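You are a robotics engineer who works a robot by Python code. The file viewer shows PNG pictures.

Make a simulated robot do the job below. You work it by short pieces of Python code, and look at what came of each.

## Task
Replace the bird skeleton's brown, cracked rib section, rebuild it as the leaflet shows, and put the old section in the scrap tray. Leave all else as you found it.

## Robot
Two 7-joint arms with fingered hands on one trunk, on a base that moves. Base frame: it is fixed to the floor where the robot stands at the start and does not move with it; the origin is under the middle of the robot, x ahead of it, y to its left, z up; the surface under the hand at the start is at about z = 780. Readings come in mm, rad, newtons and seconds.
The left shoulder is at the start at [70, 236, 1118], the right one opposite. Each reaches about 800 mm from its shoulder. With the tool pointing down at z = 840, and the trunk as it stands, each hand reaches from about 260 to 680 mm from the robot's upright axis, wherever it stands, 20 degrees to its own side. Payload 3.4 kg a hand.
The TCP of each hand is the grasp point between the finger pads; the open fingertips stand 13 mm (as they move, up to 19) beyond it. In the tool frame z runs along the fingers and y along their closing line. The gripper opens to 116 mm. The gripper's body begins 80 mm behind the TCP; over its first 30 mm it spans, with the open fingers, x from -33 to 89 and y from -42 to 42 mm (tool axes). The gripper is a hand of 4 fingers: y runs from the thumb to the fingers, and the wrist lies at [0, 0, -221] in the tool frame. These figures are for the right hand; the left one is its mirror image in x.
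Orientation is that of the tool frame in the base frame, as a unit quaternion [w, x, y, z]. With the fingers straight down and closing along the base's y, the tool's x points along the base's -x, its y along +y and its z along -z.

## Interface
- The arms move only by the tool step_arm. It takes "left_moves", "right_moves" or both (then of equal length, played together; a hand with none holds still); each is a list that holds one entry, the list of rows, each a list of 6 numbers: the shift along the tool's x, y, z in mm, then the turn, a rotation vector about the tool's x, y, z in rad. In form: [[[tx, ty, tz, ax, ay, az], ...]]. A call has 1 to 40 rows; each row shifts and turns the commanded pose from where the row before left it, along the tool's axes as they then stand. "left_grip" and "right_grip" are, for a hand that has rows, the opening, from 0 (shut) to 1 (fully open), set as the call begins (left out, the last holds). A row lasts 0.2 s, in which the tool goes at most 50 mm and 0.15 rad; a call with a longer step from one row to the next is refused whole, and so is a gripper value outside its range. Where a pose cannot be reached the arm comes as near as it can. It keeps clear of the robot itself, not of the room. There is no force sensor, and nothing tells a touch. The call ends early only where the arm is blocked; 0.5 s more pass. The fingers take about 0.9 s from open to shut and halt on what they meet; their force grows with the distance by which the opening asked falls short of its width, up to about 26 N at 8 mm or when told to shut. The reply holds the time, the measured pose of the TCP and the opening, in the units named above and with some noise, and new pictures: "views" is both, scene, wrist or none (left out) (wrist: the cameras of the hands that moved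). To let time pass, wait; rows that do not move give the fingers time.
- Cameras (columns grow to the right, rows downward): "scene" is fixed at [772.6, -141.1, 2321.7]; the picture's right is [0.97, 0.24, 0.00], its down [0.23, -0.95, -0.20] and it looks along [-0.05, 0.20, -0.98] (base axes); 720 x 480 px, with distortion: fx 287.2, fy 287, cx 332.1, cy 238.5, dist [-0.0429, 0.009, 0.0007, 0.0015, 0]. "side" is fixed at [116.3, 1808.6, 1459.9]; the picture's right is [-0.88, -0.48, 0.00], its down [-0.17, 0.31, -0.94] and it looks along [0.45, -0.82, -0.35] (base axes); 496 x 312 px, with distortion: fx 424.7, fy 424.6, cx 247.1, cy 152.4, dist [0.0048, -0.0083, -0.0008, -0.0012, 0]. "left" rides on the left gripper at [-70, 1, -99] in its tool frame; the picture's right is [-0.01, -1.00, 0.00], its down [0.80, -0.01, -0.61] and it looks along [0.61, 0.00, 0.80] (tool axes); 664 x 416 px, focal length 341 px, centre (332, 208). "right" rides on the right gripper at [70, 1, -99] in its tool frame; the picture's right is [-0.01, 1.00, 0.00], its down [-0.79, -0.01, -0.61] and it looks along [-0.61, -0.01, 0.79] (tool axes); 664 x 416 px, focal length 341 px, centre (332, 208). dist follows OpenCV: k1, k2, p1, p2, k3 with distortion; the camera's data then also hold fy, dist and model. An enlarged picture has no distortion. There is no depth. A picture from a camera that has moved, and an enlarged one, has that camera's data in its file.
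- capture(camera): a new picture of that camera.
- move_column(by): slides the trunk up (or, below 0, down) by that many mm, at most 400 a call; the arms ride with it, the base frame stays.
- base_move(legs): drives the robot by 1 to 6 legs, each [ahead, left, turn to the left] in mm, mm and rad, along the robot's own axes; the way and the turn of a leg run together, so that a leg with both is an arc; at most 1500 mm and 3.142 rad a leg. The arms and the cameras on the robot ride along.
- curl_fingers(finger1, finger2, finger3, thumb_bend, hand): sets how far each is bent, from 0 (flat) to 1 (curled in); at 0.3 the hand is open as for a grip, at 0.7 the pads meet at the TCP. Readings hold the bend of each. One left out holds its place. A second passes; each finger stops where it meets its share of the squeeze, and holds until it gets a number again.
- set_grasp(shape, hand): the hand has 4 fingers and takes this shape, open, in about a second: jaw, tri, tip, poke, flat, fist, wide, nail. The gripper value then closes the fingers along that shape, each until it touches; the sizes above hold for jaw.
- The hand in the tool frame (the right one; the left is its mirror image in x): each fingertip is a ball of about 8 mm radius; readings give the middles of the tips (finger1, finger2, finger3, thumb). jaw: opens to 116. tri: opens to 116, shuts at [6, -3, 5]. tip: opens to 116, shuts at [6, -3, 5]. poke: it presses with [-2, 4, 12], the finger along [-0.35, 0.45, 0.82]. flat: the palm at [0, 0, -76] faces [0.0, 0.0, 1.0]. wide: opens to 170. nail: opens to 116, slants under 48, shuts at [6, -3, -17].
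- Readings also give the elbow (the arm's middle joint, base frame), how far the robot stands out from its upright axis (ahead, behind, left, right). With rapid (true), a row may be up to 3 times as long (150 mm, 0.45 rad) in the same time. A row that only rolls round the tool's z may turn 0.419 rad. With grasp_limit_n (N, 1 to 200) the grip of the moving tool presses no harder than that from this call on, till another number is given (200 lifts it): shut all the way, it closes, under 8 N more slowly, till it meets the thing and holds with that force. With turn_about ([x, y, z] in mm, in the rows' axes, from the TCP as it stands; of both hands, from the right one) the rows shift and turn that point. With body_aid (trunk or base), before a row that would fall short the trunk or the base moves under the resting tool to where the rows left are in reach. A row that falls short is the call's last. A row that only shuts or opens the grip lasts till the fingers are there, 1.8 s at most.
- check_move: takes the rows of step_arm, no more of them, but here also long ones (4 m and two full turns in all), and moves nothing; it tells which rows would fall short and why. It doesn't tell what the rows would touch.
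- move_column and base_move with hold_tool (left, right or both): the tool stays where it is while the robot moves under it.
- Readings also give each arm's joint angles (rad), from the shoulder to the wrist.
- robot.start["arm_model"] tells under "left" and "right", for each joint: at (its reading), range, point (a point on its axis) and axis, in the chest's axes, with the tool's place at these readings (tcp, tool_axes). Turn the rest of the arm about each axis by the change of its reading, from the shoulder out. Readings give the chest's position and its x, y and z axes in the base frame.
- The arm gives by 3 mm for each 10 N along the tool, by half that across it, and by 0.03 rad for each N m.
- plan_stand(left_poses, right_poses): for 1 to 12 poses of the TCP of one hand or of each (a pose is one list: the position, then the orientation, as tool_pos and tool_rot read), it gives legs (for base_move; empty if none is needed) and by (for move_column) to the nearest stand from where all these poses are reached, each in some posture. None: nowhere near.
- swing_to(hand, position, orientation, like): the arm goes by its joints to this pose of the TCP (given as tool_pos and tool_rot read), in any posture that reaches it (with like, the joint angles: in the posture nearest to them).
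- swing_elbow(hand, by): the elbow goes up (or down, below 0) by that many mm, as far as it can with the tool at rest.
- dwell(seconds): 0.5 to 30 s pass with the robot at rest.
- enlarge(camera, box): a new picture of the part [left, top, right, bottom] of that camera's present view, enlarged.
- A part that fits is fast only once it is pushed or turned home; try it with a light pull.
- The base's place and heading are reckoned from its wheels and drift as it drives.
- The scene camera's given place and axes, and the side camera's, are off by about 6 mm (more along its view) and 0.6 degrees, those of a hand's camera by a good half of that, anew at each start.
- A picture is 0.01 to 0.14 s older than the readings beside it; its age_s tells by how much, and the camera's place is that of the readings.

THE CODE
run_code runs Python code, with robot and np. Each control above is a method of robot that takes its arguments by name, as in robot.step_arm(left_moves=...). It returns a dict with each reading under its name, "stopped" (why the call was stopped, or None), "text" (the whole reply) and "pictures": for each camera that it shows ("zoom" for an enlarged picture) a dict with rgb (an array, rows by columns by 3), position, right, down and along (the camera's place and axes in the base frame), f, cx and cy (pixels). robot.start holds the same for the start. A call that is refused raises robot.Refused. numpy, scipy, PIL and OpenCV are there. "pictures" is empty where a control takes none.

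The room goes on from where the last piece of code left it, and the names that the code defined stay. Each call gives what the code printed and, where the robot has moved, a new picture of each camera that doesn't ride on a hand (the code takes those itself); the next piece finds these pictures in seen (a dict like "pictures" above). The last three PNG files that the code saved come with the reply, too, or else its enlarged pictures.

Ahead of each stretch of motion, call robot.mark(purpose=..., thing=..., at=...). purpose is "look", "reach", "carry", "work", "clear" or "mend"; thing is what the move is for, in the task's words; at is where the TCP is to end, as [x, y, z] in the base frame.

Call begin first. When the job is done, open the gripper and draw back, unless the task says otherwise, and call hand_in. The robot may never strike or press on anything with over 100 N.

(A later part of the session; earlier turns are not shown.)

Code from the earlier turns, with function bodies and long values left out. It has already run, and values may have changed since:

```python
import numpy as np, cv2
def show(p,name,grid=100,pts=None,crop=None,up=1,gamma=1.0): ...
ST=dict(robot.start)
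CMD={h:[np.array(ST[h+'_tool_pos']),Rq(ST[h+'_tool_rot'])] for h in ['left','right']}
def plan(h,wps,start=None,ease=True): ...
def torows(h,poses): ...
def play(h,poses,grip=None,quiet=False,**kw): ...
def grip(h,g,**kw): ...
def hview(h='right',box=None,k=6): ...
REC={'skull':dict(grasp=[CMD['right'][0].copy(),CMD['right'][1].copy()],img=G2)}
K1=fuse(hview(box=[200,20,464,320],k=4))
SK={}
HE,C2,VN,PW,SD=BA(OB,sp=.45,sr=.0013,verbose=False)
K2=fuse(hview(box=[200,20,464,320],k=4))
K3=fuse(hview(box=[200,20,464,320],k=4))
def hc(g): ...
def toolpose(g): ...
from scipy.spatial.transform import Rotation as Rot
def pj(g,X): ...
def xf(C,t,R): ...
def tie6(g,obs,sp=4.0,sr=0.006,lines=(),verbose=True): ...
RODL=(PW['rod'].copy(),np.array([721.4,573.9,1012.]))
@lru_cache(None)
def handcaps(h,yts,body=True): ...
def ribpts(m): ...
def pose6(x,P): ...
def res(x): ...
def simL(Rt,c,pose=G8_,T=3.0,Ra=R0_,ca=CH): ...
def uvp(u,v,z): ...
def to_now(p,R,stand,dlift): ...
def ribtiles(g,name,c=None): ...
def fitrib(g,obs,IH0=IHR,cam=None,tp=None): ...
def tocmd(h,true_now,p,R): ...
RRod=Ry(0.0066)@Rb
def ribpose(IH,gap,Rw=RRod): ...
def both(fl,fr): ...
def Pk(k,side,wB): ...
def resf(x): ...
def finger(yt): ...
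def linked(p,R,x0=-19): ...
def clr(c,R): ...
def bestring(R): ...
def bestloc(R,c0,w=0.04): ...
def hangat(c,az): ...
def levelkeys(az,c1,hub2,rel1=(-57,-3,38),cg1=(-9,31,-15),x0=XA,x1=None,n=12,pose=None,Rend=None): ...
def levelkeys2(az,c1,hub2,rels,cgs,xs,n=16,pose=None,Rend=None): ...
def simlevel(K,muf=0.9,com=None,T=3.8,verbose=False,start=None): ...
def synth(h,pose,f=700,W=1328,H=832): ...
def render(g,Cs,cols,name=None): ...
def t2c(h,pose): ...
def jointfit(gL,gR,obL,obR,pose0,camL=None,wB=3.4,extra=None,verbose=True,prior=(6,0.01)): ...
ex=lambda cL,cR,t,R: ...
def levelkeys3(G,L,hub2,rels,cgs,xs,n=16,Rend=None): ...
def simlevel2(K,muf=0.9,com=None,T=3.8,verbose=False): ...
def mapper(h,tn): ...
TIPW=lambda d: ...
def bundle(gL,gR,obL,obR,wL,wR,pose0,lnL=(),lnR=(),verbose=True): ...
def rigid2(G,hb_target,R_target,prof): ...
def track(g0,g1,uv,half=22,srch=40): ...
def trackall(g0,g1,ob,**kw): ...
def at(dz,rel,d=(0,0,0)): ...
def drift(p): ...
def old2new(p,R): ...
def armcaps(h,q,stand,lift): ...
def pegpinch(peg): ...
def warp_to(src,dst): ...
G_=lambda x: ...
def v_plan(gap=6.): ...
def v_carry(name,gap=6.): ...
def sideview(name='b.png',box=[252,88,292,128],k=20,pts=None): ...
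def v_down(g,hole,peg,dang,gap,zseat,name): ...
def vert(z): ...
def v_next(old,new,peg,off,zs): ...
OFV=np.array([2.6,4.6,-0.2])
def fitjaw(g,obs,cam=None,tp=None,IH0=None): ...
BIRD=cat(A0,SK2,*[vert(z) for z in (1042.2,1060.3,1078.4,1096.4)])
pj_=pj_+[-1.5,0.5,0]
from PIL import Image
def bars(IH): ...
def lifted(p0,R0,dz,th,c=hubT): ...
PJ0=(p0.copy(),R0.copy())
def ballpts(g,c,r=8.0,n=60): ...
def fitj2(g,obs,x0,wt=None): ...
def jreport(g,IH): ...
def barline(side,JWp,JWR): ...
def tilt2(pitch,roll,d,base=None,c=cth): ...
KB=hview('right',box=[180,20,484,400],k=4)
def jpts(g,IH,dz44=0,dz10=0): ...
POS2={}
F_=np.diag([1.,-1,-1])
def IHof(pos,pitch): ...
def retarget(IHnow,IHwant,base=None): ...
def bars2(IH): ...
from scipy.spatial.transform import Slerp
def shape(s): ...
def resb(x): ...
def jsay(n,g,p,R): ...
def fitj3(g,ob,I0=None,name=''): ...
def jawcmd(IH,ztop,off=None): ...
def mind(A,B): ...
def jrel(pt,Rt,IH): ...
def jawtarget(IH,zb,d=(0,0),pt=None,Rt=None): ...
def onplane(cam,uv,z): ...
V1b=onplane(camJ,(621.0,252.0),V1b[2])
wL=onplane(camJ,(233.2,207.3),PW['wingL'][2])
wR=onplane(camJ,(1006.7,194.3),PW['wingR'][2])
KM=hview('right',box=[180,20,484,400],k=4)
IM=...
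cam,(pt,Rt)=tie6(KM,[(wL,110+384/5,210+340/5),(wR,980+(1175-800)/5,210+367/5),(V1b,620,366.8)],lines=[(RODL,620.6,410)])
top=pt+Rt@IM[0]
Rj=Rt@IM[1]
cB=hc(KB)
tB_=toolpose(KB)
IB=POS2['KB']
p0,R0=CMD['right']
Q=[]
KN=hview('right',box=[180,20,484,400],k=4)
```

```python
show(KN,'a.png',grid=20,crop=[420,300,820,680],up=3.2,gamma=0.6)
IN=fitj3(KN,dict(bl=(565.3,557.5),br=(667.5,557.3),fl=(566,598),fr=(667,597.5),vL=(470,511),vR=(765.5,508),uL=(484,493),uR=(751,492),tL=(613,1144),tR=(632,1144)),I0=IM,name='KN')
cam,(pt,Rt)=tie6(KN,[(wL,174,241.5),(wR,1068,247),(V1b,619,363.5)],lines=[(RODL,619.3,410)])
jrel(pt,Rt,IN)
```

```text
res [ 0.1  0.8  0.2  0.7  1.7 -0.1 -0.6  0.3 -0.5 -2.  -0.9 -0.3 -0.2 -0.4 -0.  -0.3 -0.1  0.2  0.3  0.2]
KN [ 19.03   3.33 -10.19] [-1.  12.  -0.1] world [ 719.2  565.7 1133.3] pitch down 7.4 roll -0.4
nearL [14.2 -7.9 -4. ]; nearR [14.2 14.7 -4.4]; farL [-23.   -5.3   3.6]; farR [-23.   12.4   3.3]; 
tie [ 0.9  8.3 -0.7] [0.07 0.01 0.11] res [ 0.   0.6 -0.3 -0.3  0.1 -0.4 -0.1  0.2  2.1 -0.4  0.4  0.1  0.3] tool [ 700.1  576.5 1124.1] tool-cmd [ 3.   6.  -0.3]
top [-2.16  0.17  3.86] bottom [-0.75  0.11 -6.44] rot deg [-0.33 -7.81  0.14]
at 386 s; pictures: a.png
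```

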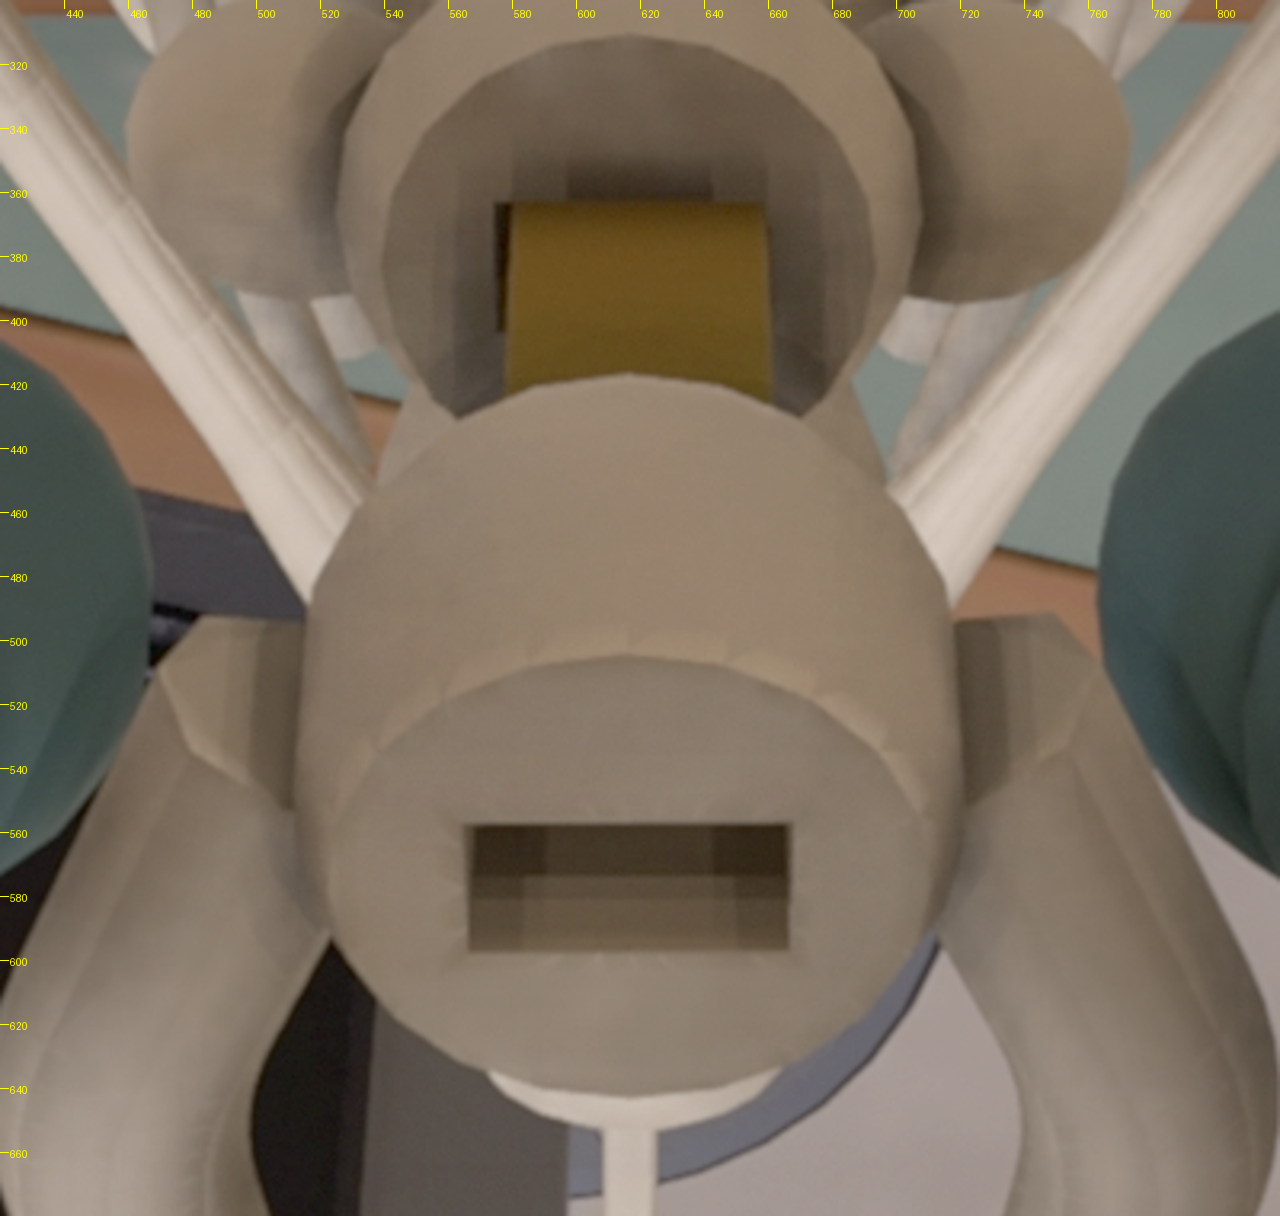

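```python
def jawtilt(IH,zb,xb,tilt,pt,Rt,y=0.05):
    Rj=RRod@Rot.from_rotvec([0,np.radians(-tilt),0]).as_matrix()
    top=PW['rod']+RRod@np.array([xb,y,zb])+Rj[:,2]*10.4
    Rw=Rj@IH[1].T
    return tocmd('right',(pt,Rt),top-Rw@IH[0],Rw)
Q=[jawtilt(IN,zb,xb,t,pt,Rt) for zb,xb,t in [(-7.0,-0.78,6.2),(-8.2,-0.85,4.0),(-9.8,-0.92,2.0),(-11.5,-0.95,0.6),(-12.6,-0.95,0.2)]]
print([np.round(p-CMD['right'][0],2) for p,R in Q])
robot.mark(purpose='work',thing='jaw',at=[float(x) for x in Q[-1][0]])
r=play('right',Q)
KO=hview('right',box=[180,20,484,400],k=4)
show(KO,'a.png')
sideview('c.png',box=[252,92,292,122],k=24)
```

```text
[array([ 0.03, -0.02,  0.06]), array([ 0.06, -0.02, -0.33]), array([ 0.1 , -0.02, -1.2 ]), array([ 0.16, -0.02, -2.4 ]), array([ 0.18, -0.02, -3.35])]
right t 387.0 pos [ 700.   567.  1120.8] off [ 2.68 -3.5  -0.19] rot(mrad) [ 4.86 -0.95 -6.96] gap 25.7 q [1.539, 0.061, -1.471, 1.173, 1.676, -1.772, 2.433]
at 387 s; pictures: scene, side, a.png, c.png
```

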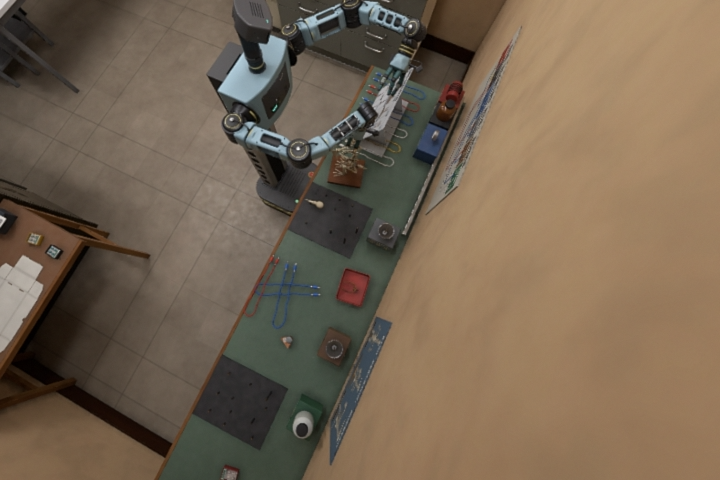

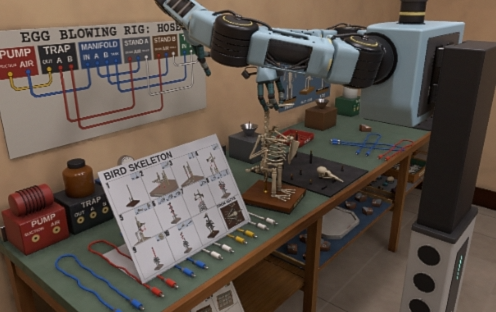

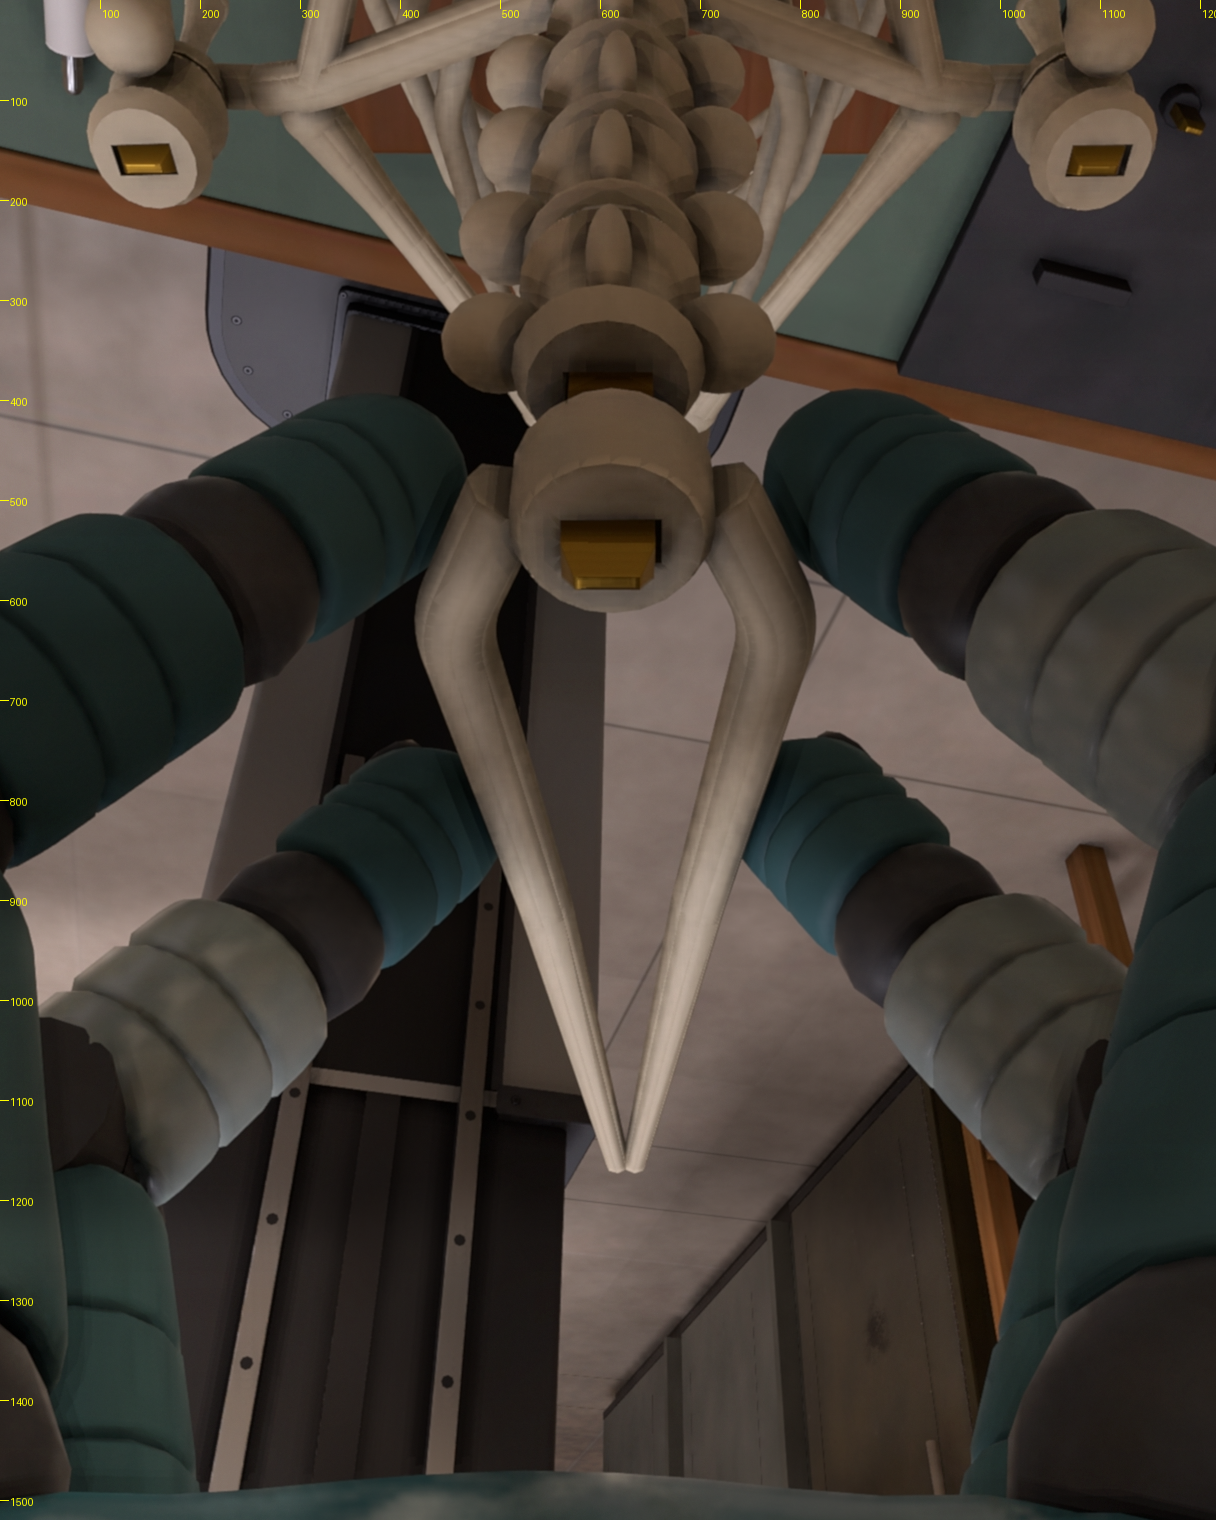

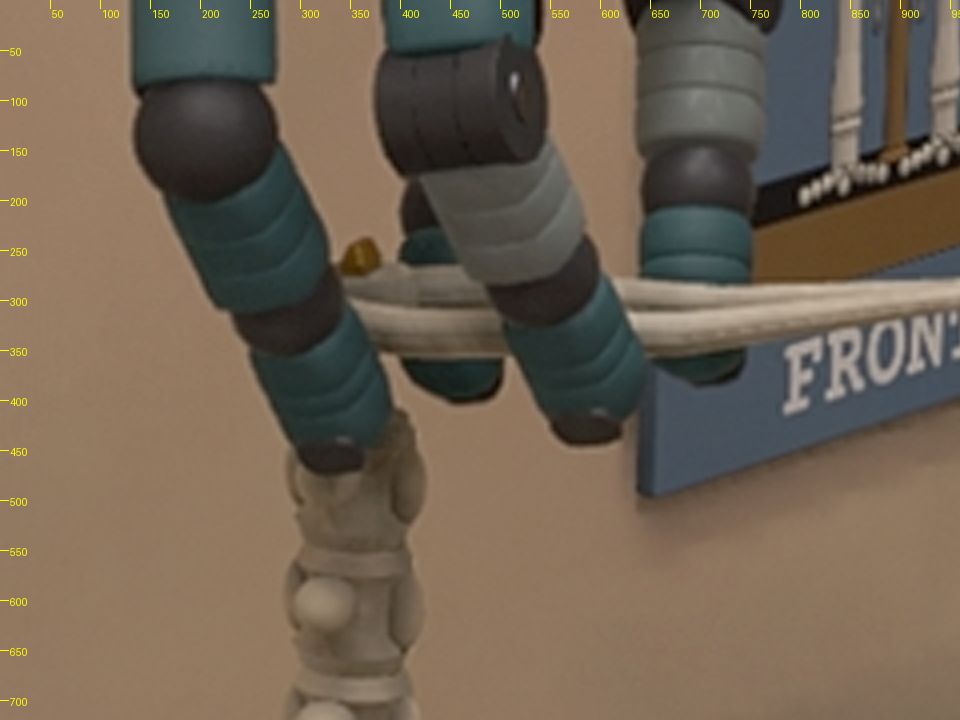

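```python
IO=fitj3(KO,dict(bl=(560.5,520.5),br=(661,519.5),fr=(661,563),vL=(466,479),vR=(758,475),uL=(481,465),uR=(745,463),tL=(617,1168),tR=(636,1168)),I0=IN,name='KO')
cam,(pt,Rt)=tie6(KO,[(wL,143.5,164),(wR,1101,166),(V1b,611.5,373)],lines=[])
jrel(pt,Rt,IO)
top=pt+Rt@IO[0]; Rj=Rt@IO[1]
# keep the far pinch point on the jaw, bring the hand to 3.5 deg off the jaw's plane
cf=np.array([-19,3.4,4.0]); qf=IO[1].T@(cf-IO[0])
xb=(RRod.T@(top-Rj[:,2]*5-PW['rod']))[:2]; print(xb,qf)
def jawfar(zt,tilt,hp):
    Rj=RRod@Rot.from_rotvec([0,np.radians(-tilt),0]).as_matrix()
    top=PW['rod']+RRod@np.array([xb[0],xb[1],zt-5])+Rj[:,2]*5
    Rw=Rj@IHof((0,0,0),hp)[1].T
    return tocmd('right',(pt,Rt),top+Rj@qf-Rw@cf,Rw)
zt0=(RRod.T@(top-PW['rod']))[2]; t0=np.degrees(np.arcsin((RRod.T@Rj)[2,0])); hp0=np.degrees(Rot.from_matrix(IO[1]@F_).as_rotvec()[1]); print(zt0,t0,hp0)
Q=[jawfar(zt0+(-13.9-zt0)*s,t0+(0.5-t0)*min(1,1.5*s),hp0+(4.0-hp0)*s) for s in (0.15,0.4,0.65,0.87,1.0)]
print([np.round(p-CMD['right'][0],2) for p,R in Q])
```

```text
res [-0.2  0.9  0.4  1.   0.   0.1  0.7 -1.2 -0.7 -0.3 -0.  -0.8 -0.7 -1.3 -0.3  0.2  0.4  0.3]
KO [20.63  2.95 -7.53] [-1.2  7.9 -0.6] world [ 721.   565.9 1123.7] pitch down -4.4 roll -0.0
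nearL [15.2 -8.2 -1.6]; nearR [15.5 14.4 -2.1]; farL [-22.4  -5.3   3.3]; farR [-22.2  12.4   2.9]; 
tie [ 0.2  7.7 -0.6] [0.06 0.03 0.04] res [-0.   0.5 -0.2 -0.1 -0.  -0.7  0.   1.9 -0.4  0.3  0.2  0.1] tool [ 699.3  575.7 1120.3] tool-cmd [ 1.9  5.2 -0.7]
top [-1.03 -0.27 -5.65] bottom [ -1.76  -0.28 -16.02] rot deg [-0.    4.03  0.41]
[-1.38 -0.27] [-40.84   0.19  -5.97]
-5.6506728288829 -4.034389999437649 7.9026443922712355
[array([-0.08,  0.42, -1.5 ]), array([-0.16,  0.42, -3.87]), array([-0.24,  0.42, -6.24]), array([-0.29,  0.41, -7.81]), array([-0.32,  0.41, -8.71])]
at 387 s; pictures: none, as the robot has not moved
```

```python
Q=[(p+np.array([0.25*(i+1)/5,-0.1,0]),R) for i,(p,R) in enumerate(Q)]
robot.mark(purpose='carry',thing='jaw',at=[float(x) for x in Q[-1][0]])
r=play('right',Q)
KP=hview('right',box=[180,20,484,400],k=4)
show(KP,'a.png')
sideview('c.png',box=[252,92,292,122],k=24)
```

```text
right t 388.4 pos [ 701.4  567.6 1112.9] off [ 4.15 -3.22  0.62] rot(mrad) [ 2.65 -1.94 -4.99] gap 25.7 q [1.532, 0.134, -1.504, 1.361, 1.571, -1.662, 2.525]
at 388 s; pictures: scene, side, a.png, c.png
```

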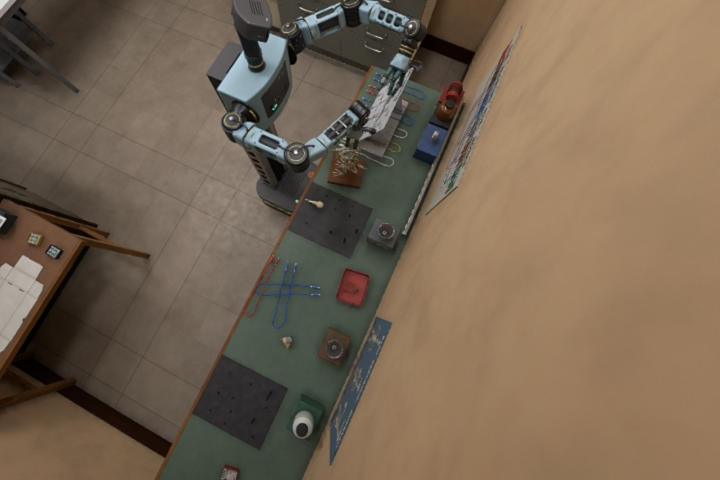

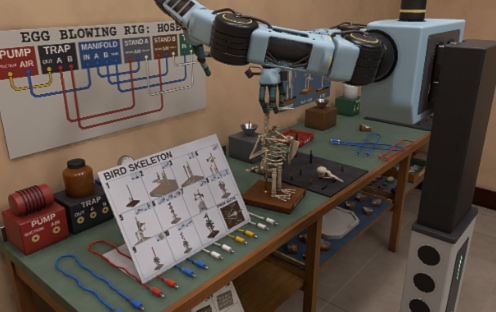

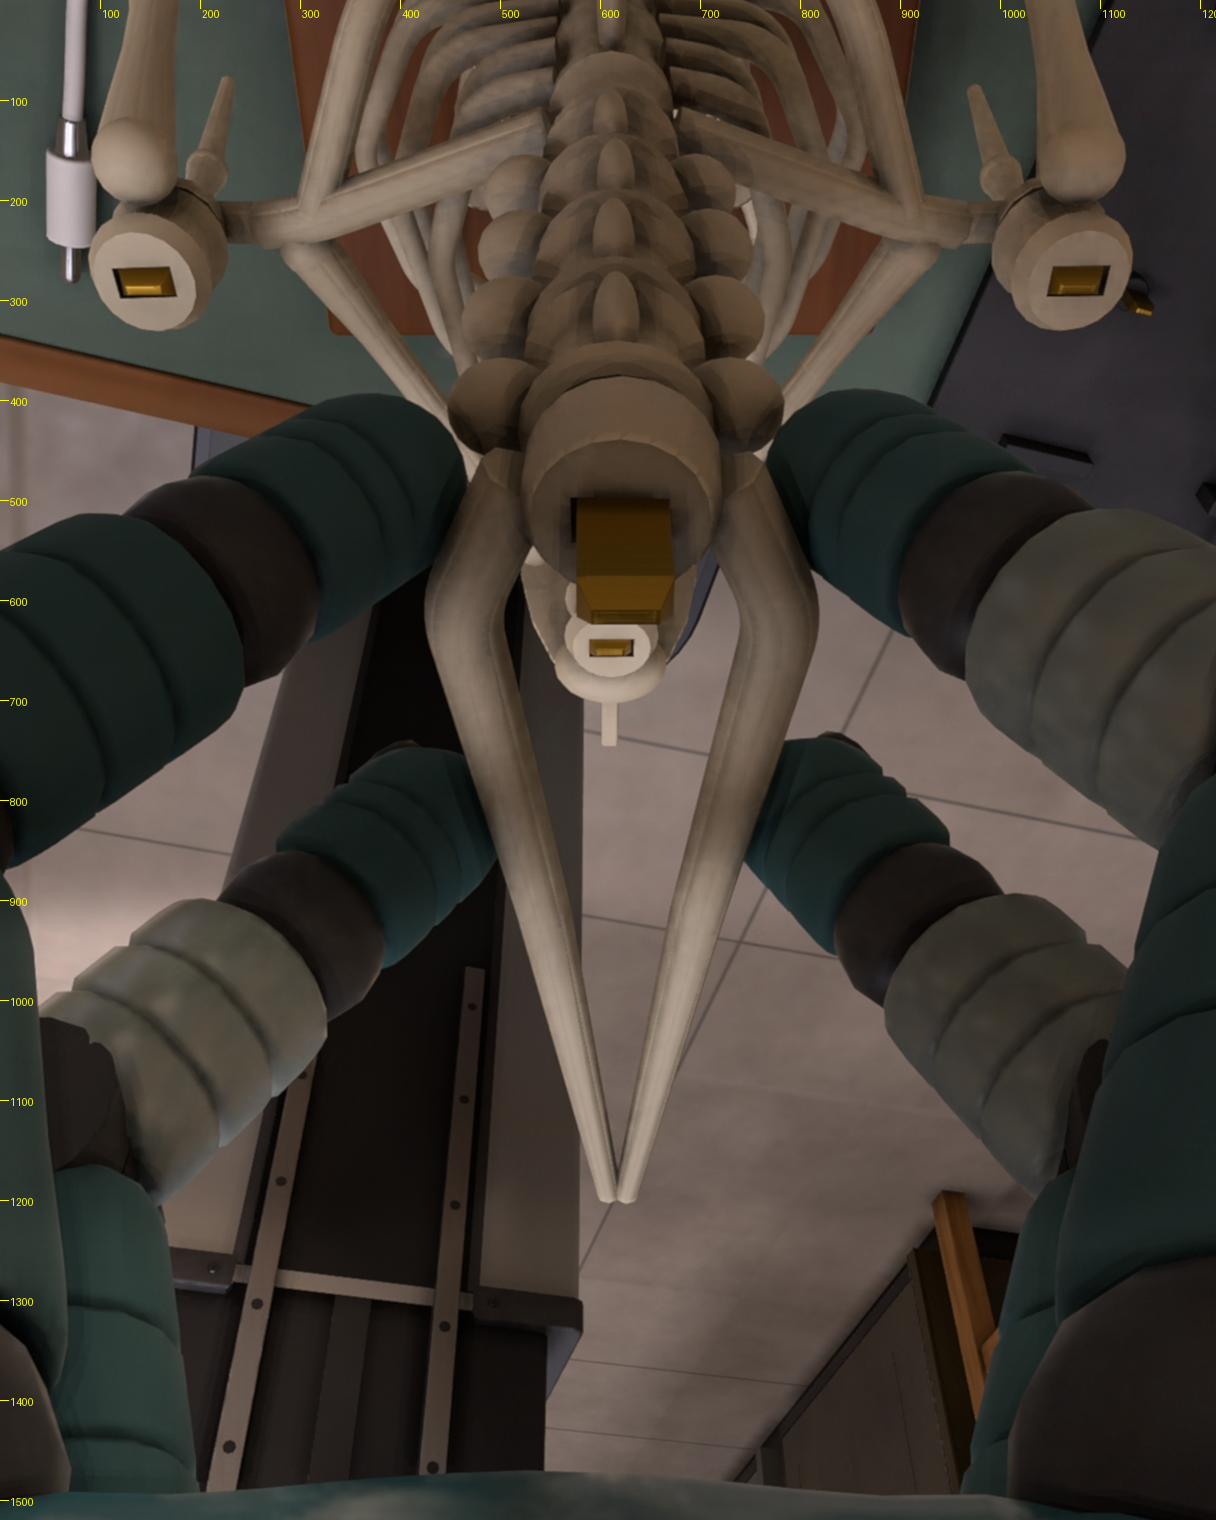

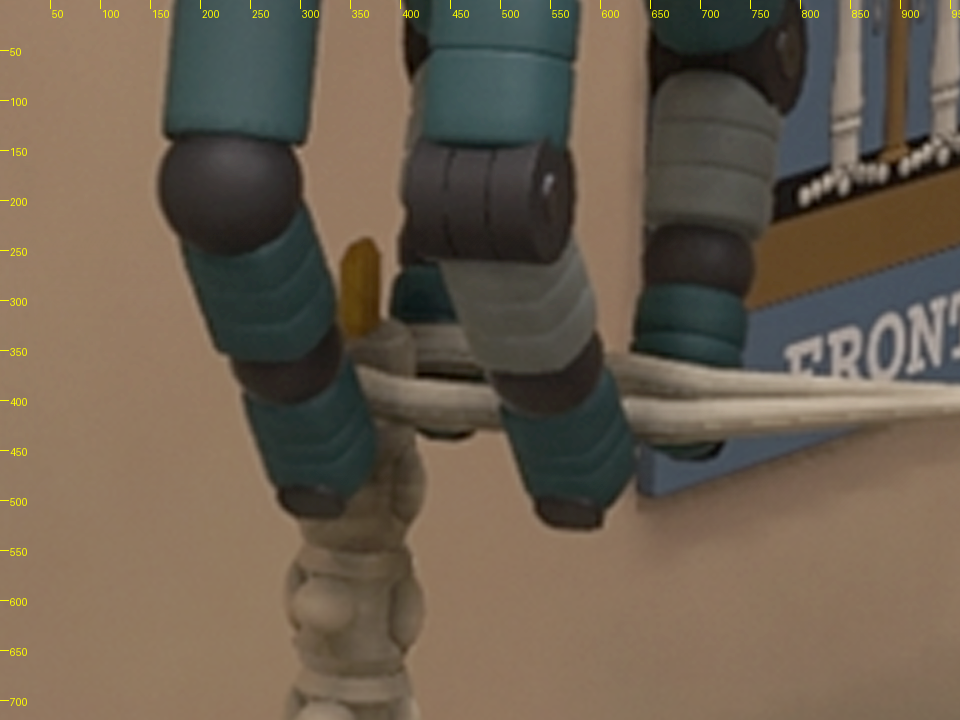

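```python
for n in ('K1','K2','K3'):
    g=globals()[n]; print(n,g['rgb'].shape,g['t'],g.get('cp'),g['f'],g['cx'],g['cy'])
for n in ('img','parkimg','K2'):
    g=REC['skull'][n]; print(n,g['rgb'].shape,g['t'],g.get('cp'),g['f'],g['cx'],g['cy'])
L=[K1,REC['skull']['img'],K2,K3,REC['skull']['parkimg']]
def rs(g,h=760):
    a=(255*(g['rgb']/255.)**0.75).astype(np.uint8); return np.array(Image.fromarray(a).resize((int(a.shape[1]*h/a.shape[0]),h),Image.BICUBIC))
Image.fromarray(np.hstack([rs(g) for g in L[:3]])).save('a.png')
Image.fromarray(np.hstack([rs(g) for g in L[3:]])).save('b.png')
print(SK)
```

```text
K1 (1200, 1056, 3) 23.6 [583.2  335.05 874.06] 1364.4 528 752
K2 (1200, 1056, 3) 25.1 [580.31 336.67 829.44] 1364.4 528 752
K3 (1200, 1056, 3) 26.5 [580.25 336.38 812.94] 1364.4 528 752
img (1040, 1056, 3) 17.1 [ 704.88  572.3  1141.  ] 1364.4 528 592
parkimg (1200, 1056, 3) 26.5 [580.25 336.38 812.94] 1364.4 528 752
K2 (1200, 1056, 3) 25.1 [580.31 336.67 829.44] 1364.4 528 752
{'jb': array([-12.46,  12.86,   6.33]), 'jf': array([-50.31,   5.54,  11.95]), 'nos': array([-60.83,   4.5 ,  15.81]), 'eye': array([-29.16,   9.18,  23.23]), 'cran': array([-2.1 ,  0.14, 28.35]), 'beak': array([-98.33,  -0.18,   7.87])}
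at 388 s; pictures: b.png
```

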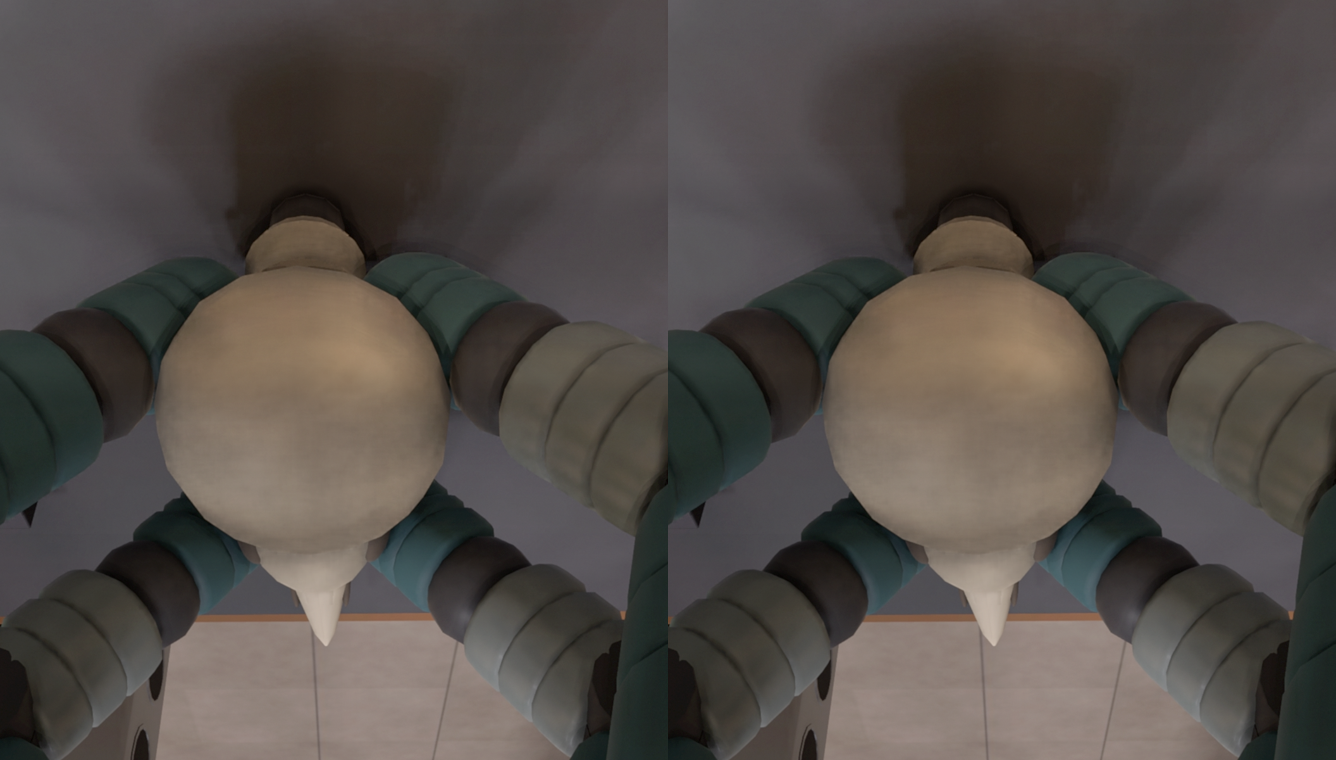

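```python
Image.fromarray(np.hstack([rs(g,640) for g in L[:3]])).save('a.png')
sideview('c.png',box=[310,160,344,186],k=28)
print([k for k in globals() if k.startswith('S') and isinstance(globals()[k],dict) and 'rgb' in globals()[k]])
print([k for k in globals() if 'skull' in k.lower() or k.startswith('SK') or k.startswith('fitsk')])
```

```text
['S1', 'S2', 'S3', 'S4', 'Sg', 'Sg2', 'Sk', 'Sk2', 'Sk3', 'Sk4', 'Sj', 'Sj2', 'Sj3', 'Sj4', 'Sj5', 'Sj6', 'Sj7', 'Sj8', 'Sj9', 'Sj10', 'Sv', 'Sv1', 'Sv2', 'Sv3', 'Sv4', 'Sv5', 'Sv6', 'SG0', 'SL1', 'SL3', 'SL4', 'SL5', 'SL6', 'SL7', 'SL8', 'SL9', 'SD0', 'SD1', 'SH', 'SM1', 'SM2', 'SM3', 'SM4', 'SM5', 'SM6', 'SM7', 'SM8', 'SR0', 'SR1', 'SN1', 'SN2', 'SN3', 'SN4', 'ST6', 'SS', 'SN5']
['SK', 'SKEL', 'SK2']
at 388 s; pictures: a.png, c.png
```

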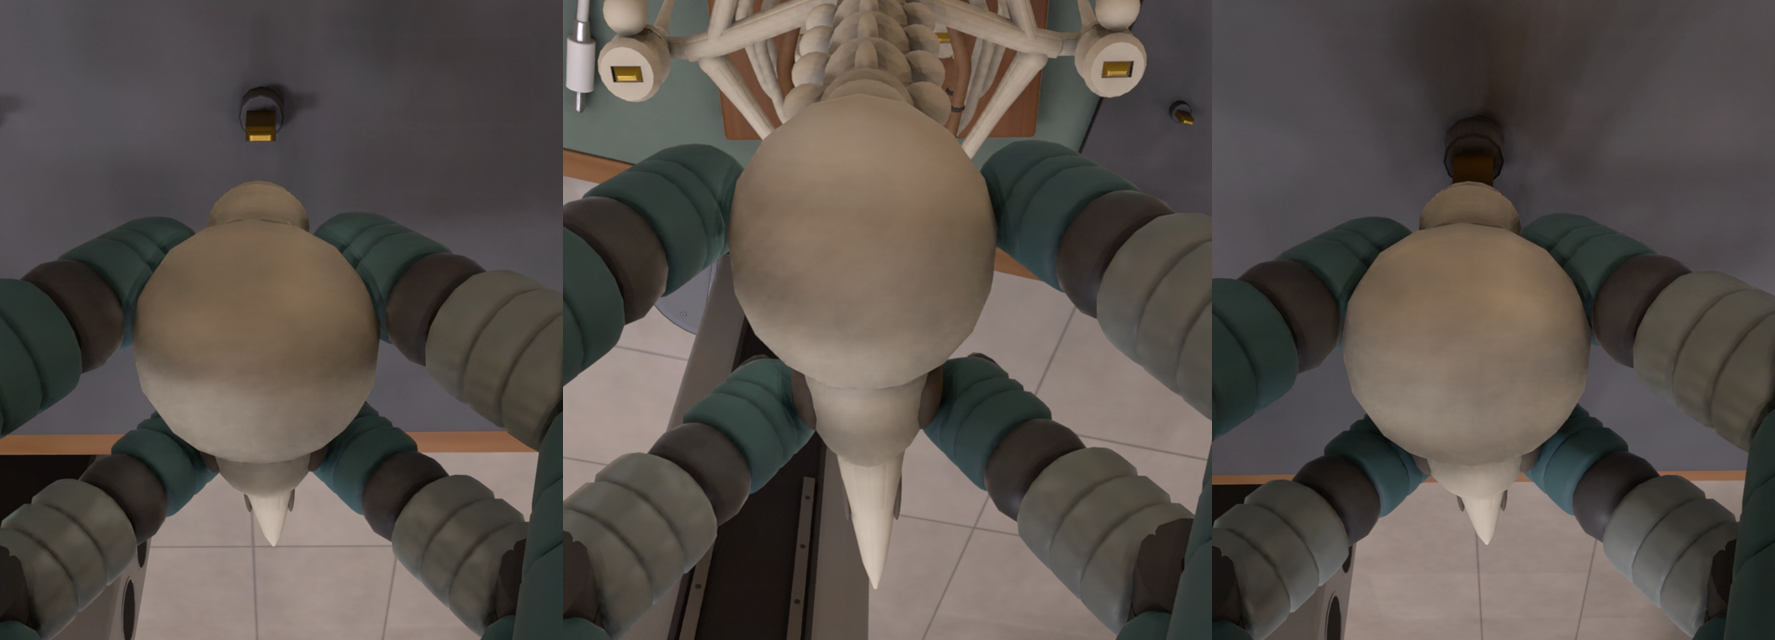

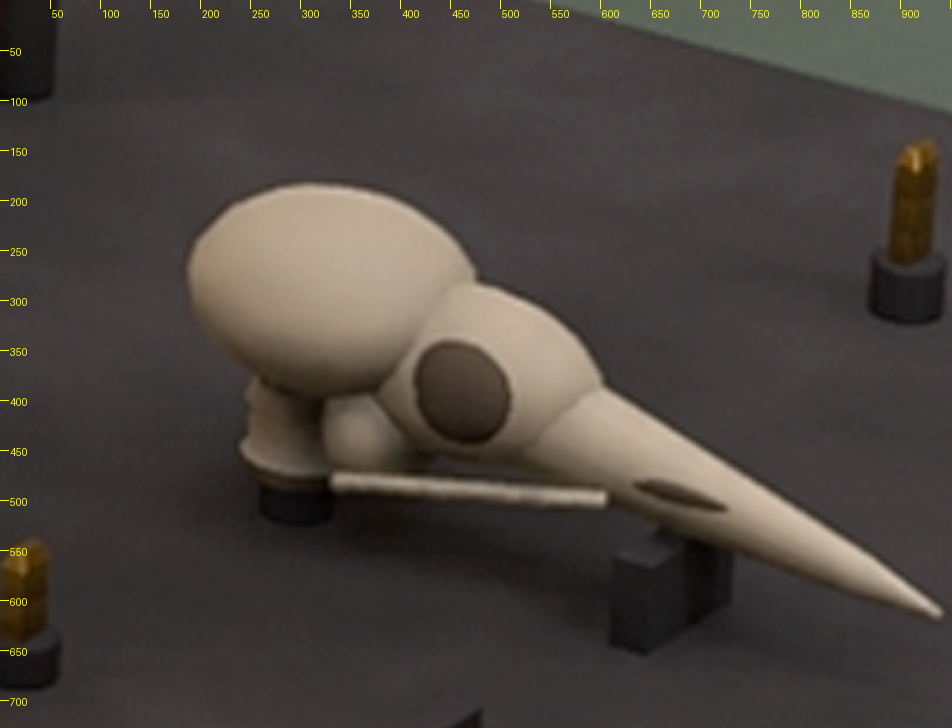

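```python
pk,Rk=old2new(*REC['skull']['park']); print(pk,Rk,REC['skull']['park'][0])
# how the jaw's grasp came out against its prediction
print('jaw: predicted',pj_,' good cmd',PJ0[0])
pk=pk+np.array([-1.5,0.5,0.3])
p0,R0=CMD['right']
sl=Slerp([0,1],Rot.from_matrix([R0,Rk]))
up=-Rk[:,2]
wps=[(p0+[0,0,40],R0,13,15),(np.array([668,505,1165.]),sl(0.15).as_matrix(),30,35),(np.array([606,385,1060.]),sl(0.7).as_matrix(),44,70),(pk+up*85,Rk,40,30),(pk+up*24,Rk,17)]
P=plan('right',wps)
HC=handcaps('right',(29,29,-29,-29))
for i,(p,R) in enumerate(P): print(i,np.round(p,1),np.round(R[:,0],2),mind(xf(HC,p+OFV,R),BIRD))
print(robot.check_move(right_moves=[torows('right',P)])['text'][:500])
```

```text
[576.44 330.17 812.94] [[ 0.95 -0.23 -0.23]
 [-0.22 -0.97  0.06]
 [-0.23 -0.   -0.97]] [580.25 336.38 812.94]
jaw: predicted [584.64 403.24 802.11]  good cmd [584.56 402.78 803.51]
0 [ 697.2  570.8 1123.8] [ 1.    0.05 -0.07] [('tip+x+y', 'vballs', 13.4)]
1 [ 697.2  570.8 1136.4] [ 1.    0.05 -0.07] [('tip+x+y', 'rod', 15.8)]
2 [ 696.   568.1 1148.4] [ 1.    0.05 -0.07] [('tip+x-y', 'rod', 22.0)]
3 [ 689.5  553.3 1155.7] [ 1.    0.04 -0.07] [('tip+x-y', 'rod', 18.2)]
4 [ 678.1  527.8 1160.1] [ 1.    0.02 -0.08] [('tip+x-y', 'rod', 26.6)]
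5 [ 665.9  501.6 1156.5] [ 1.   0.  -0.1] [('tip+x-y', 'rod', 46.0)]
6 [ 651.5  473.1 1137. ] [ 0.99 -0.03 -0.12] [('mid+x-y', 'rod', 65.4)]
7 [ 636.8  444.5 1112.1] [ 0.99 -0.07 -0.14] [('tip+x-y', 'whubA', 82.5)]
8 [ 622.6  416.6 1086.1] [ 0.98 -0.1  -0.16] [('tip+x-y', 'whubA', 88.3)]
9 [ 611.5  392.2 1055.7] [ 0.97 -0.14 -0.18] [('mid+x-y', 'whubA', 96.8)]
10 [ 604.4  373.2 1022.7] [ 0.97 -0.16 -0.19] [('mid+x-y', 'radA', 101.6)]
11 [600.7 358.7 987. ] [ 0.96 -0.18 -0.21] [('prox+x-y', 'handA', 100.6)]
12 [598.1 345.6 950.7] [ 0.96 -0.19 -0.22] [('prox+x-y', 'handA', 107.8)]
13 [595.6 333.7 917.3] [ 0.95 -0.21 -0.23] [('prox+x-y', 'handA', 121.2)]
14 [592.9 328.7 895.2] [ 0.95 -0.22 -0.23] [('prox+x-y', 'handA', 128.4)]
15 [590.  327.3 879.1] [ 0.95 -0.22 -0.23] [('prox+x-y', 'handA', 133.6)]
16 [586.5 327.8 863. ] [ 0.95 -0.22 -0.23] [('prox+x-y', 'fingA', 138.2)]
17 [582.8 328.7 847. ] [ 0.95 -0.22 -0.23] [('prox+x-y', 'fingA', 142.6)]
18 [580.3 329.3 836.6] [ 0.95 -0.22 -0.23] [('wrist', 'radA', 145.3)]
every row is in reach
right fingertips at the last pose, as now bent (base frame): [[594.0, 301.0, 825.0], [558.0, 311.0, 834.0], [568.0, 349.0, 835.0], [604.0, 341.0, 826.0]]
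at 388 s; pictures: scene, side
```

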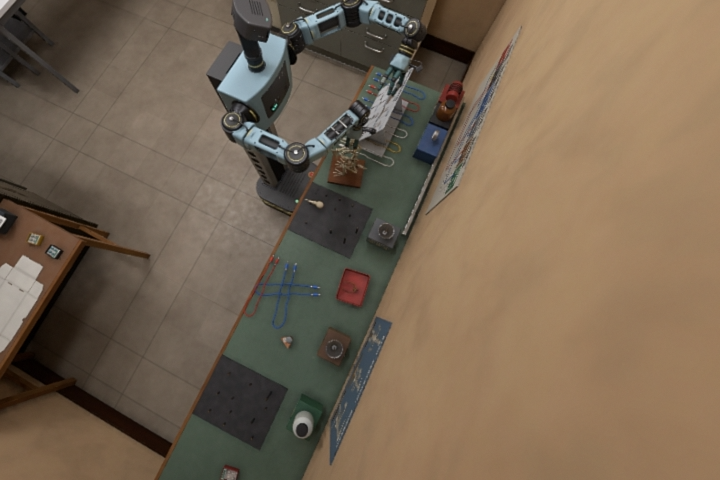

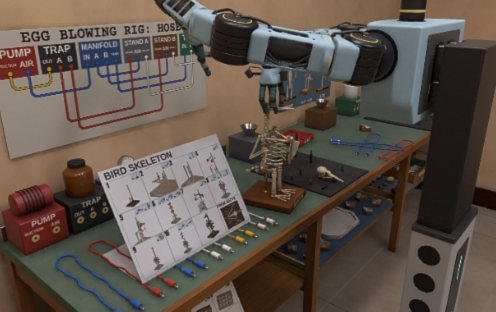

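```python
robot.mark(purpose='clear',thing='jaw',at=[float(x) for x in P[2][0]])
grip('right',0.40,quiet=True)
robot.mark(purpose='reach',thing='skull',at=[float(x) for x in pk])
r=play('right',P,grasp_limit_n=12)
BK=[200,20,464,320]
LA=hview('right',box=BK,k=4)
print(LA['rgb'].shape,LA['cx'],LA['cy'],ST['right_fingertips'])
show(LA,'a.png',gamma=0.7)
sideview('c.png',box=[252,96,308,126],k=24)
```

```text
right t 394.1 pos [583.3 329.9 834. ] off [ 2.95  0.59 -2.59] rot(mrad) [ 4.39  1.7  -7.18] gap 46.0 q [1.045, 0.752, -1.707, 1.443, 1.398, -1.208, 2.307]
(1200, 1056, 3) 528 752 [[19.3, 31.1, 5.3], [-18.8, 30.9, 4.8], [-18.3, -30.9, 5.0], [18.4, -30.8, 3.5]]
at 394 s; pictures: scene, side, a.png, c.png
```

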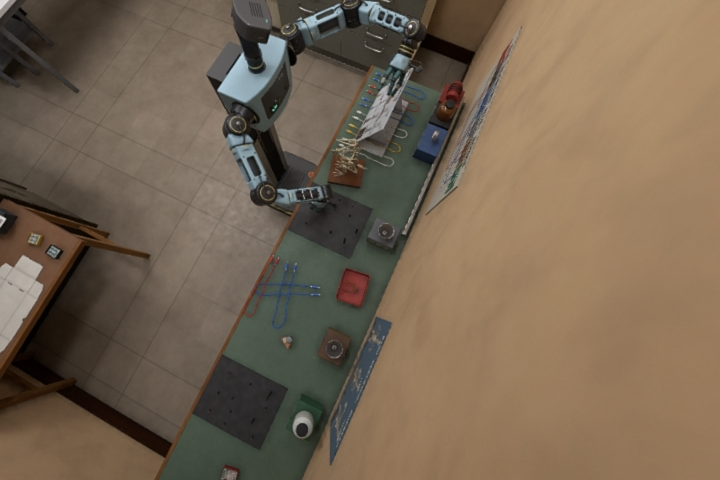

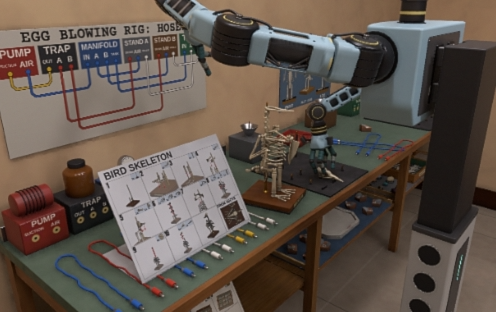

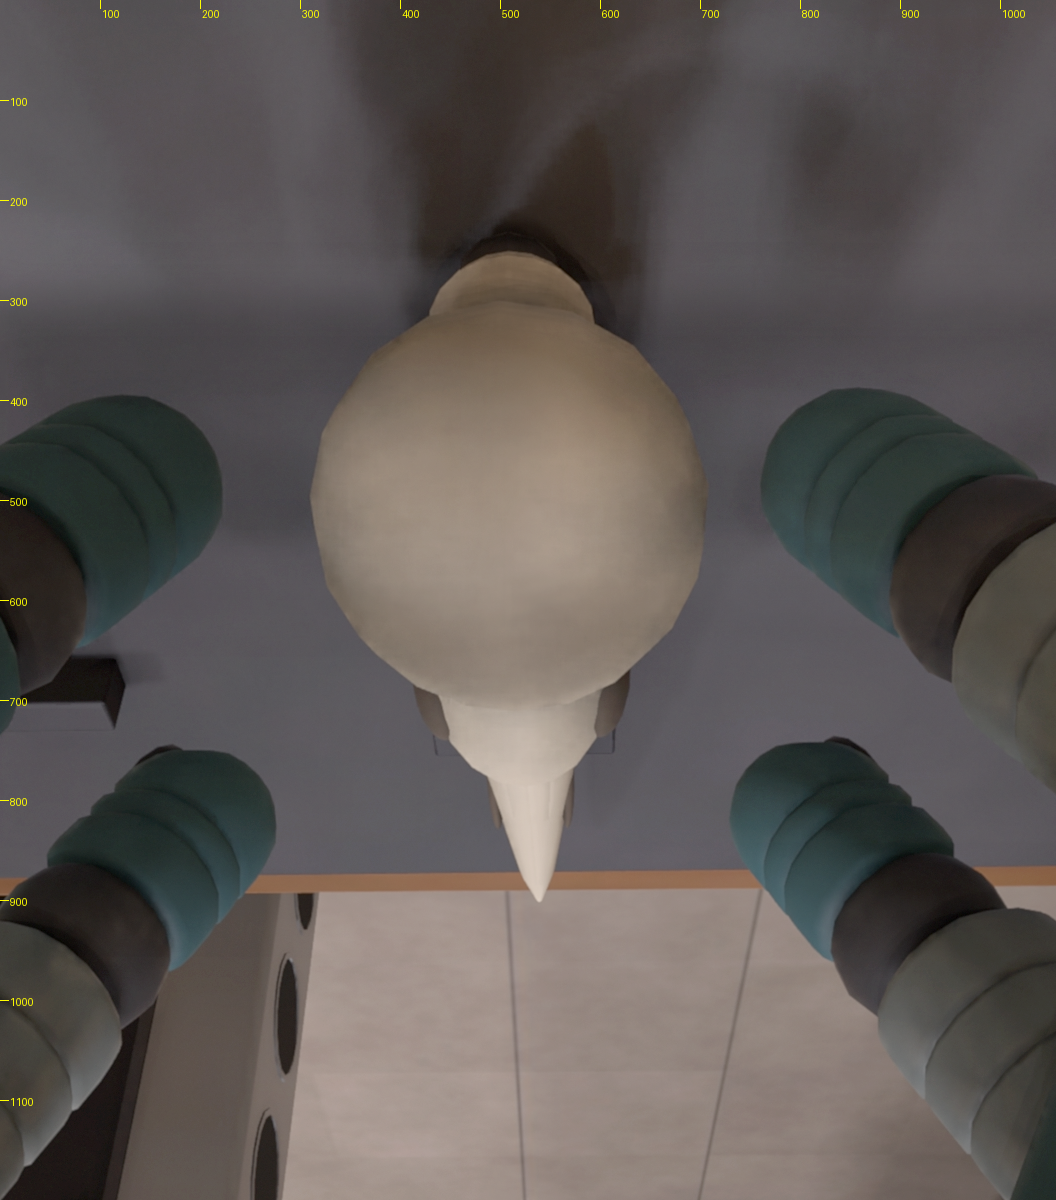

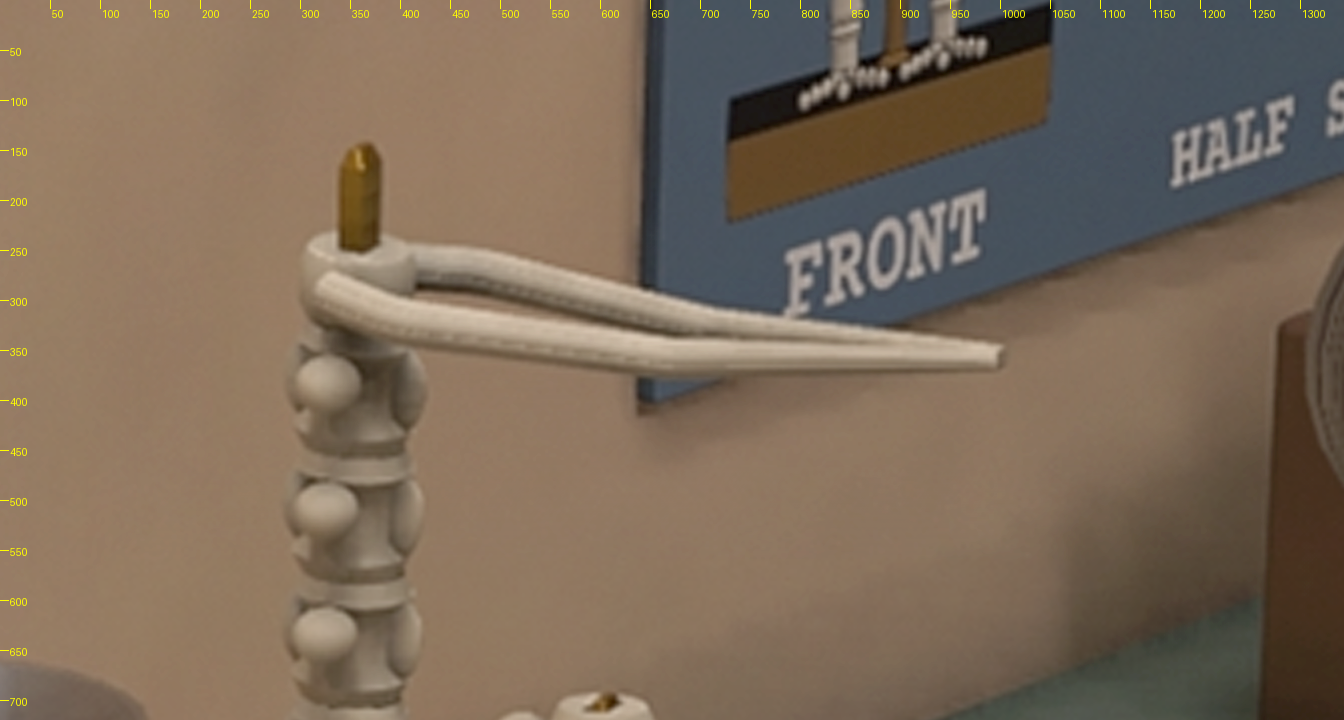

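```python
import inspect
from PIL import Image, ImageDraw
LA=hview('right',box=BK,k=4)
print(LA['rgb'].shape,K3['rgb'].shape,K2['rgb'].shape)
show(LA,'a.png',grid=100,gamma=0.7)
show(K2,'b.png',grid=100,gamma=0.7)
show(K3,'c.png',grid=100,gamma=0.7)
for n,g in [('LA',LA),('K1',K1),('K2',K2),('K3',K3)]:
    print(n,g['tp'],g['cp'],g['position'],g['t'])
print(ST['right_tool_pos'],ST['right_finger_gap'],ST['right_fingertips'],ST['right_shape'])
```

```text
(1200, 1056, 3) (1200, 1056, 3) (1200, 1056, 3)
LA [583.3 329.9 834. ] [580.35 329.31 836.59] [672.6 306.7 915. ] 394.1
K1 [585.  335.1 875.1] [583.2  335.05 874.06] [659.31 318.58 968.4 ] 23.6
K2 [580.7 335.4 829.5] [580.31 336.67 829.44] [670.53 315.89 908.34] 25.1
K3 [580.7 335.9 814.4] [580.25 336.38 812.94] [669.99 315.43 893.4 ] 26.5
[583.3, 329.9, 834.0] 46.0 [[19.3, 31.1, 5.3], [-18.8, 30.9, 4.8], [-18.3, -30.9, 5.0], [18.4, -30.8, 3.5]] jaw
at 394 s; pictures: a.png, b.png, c.png
```

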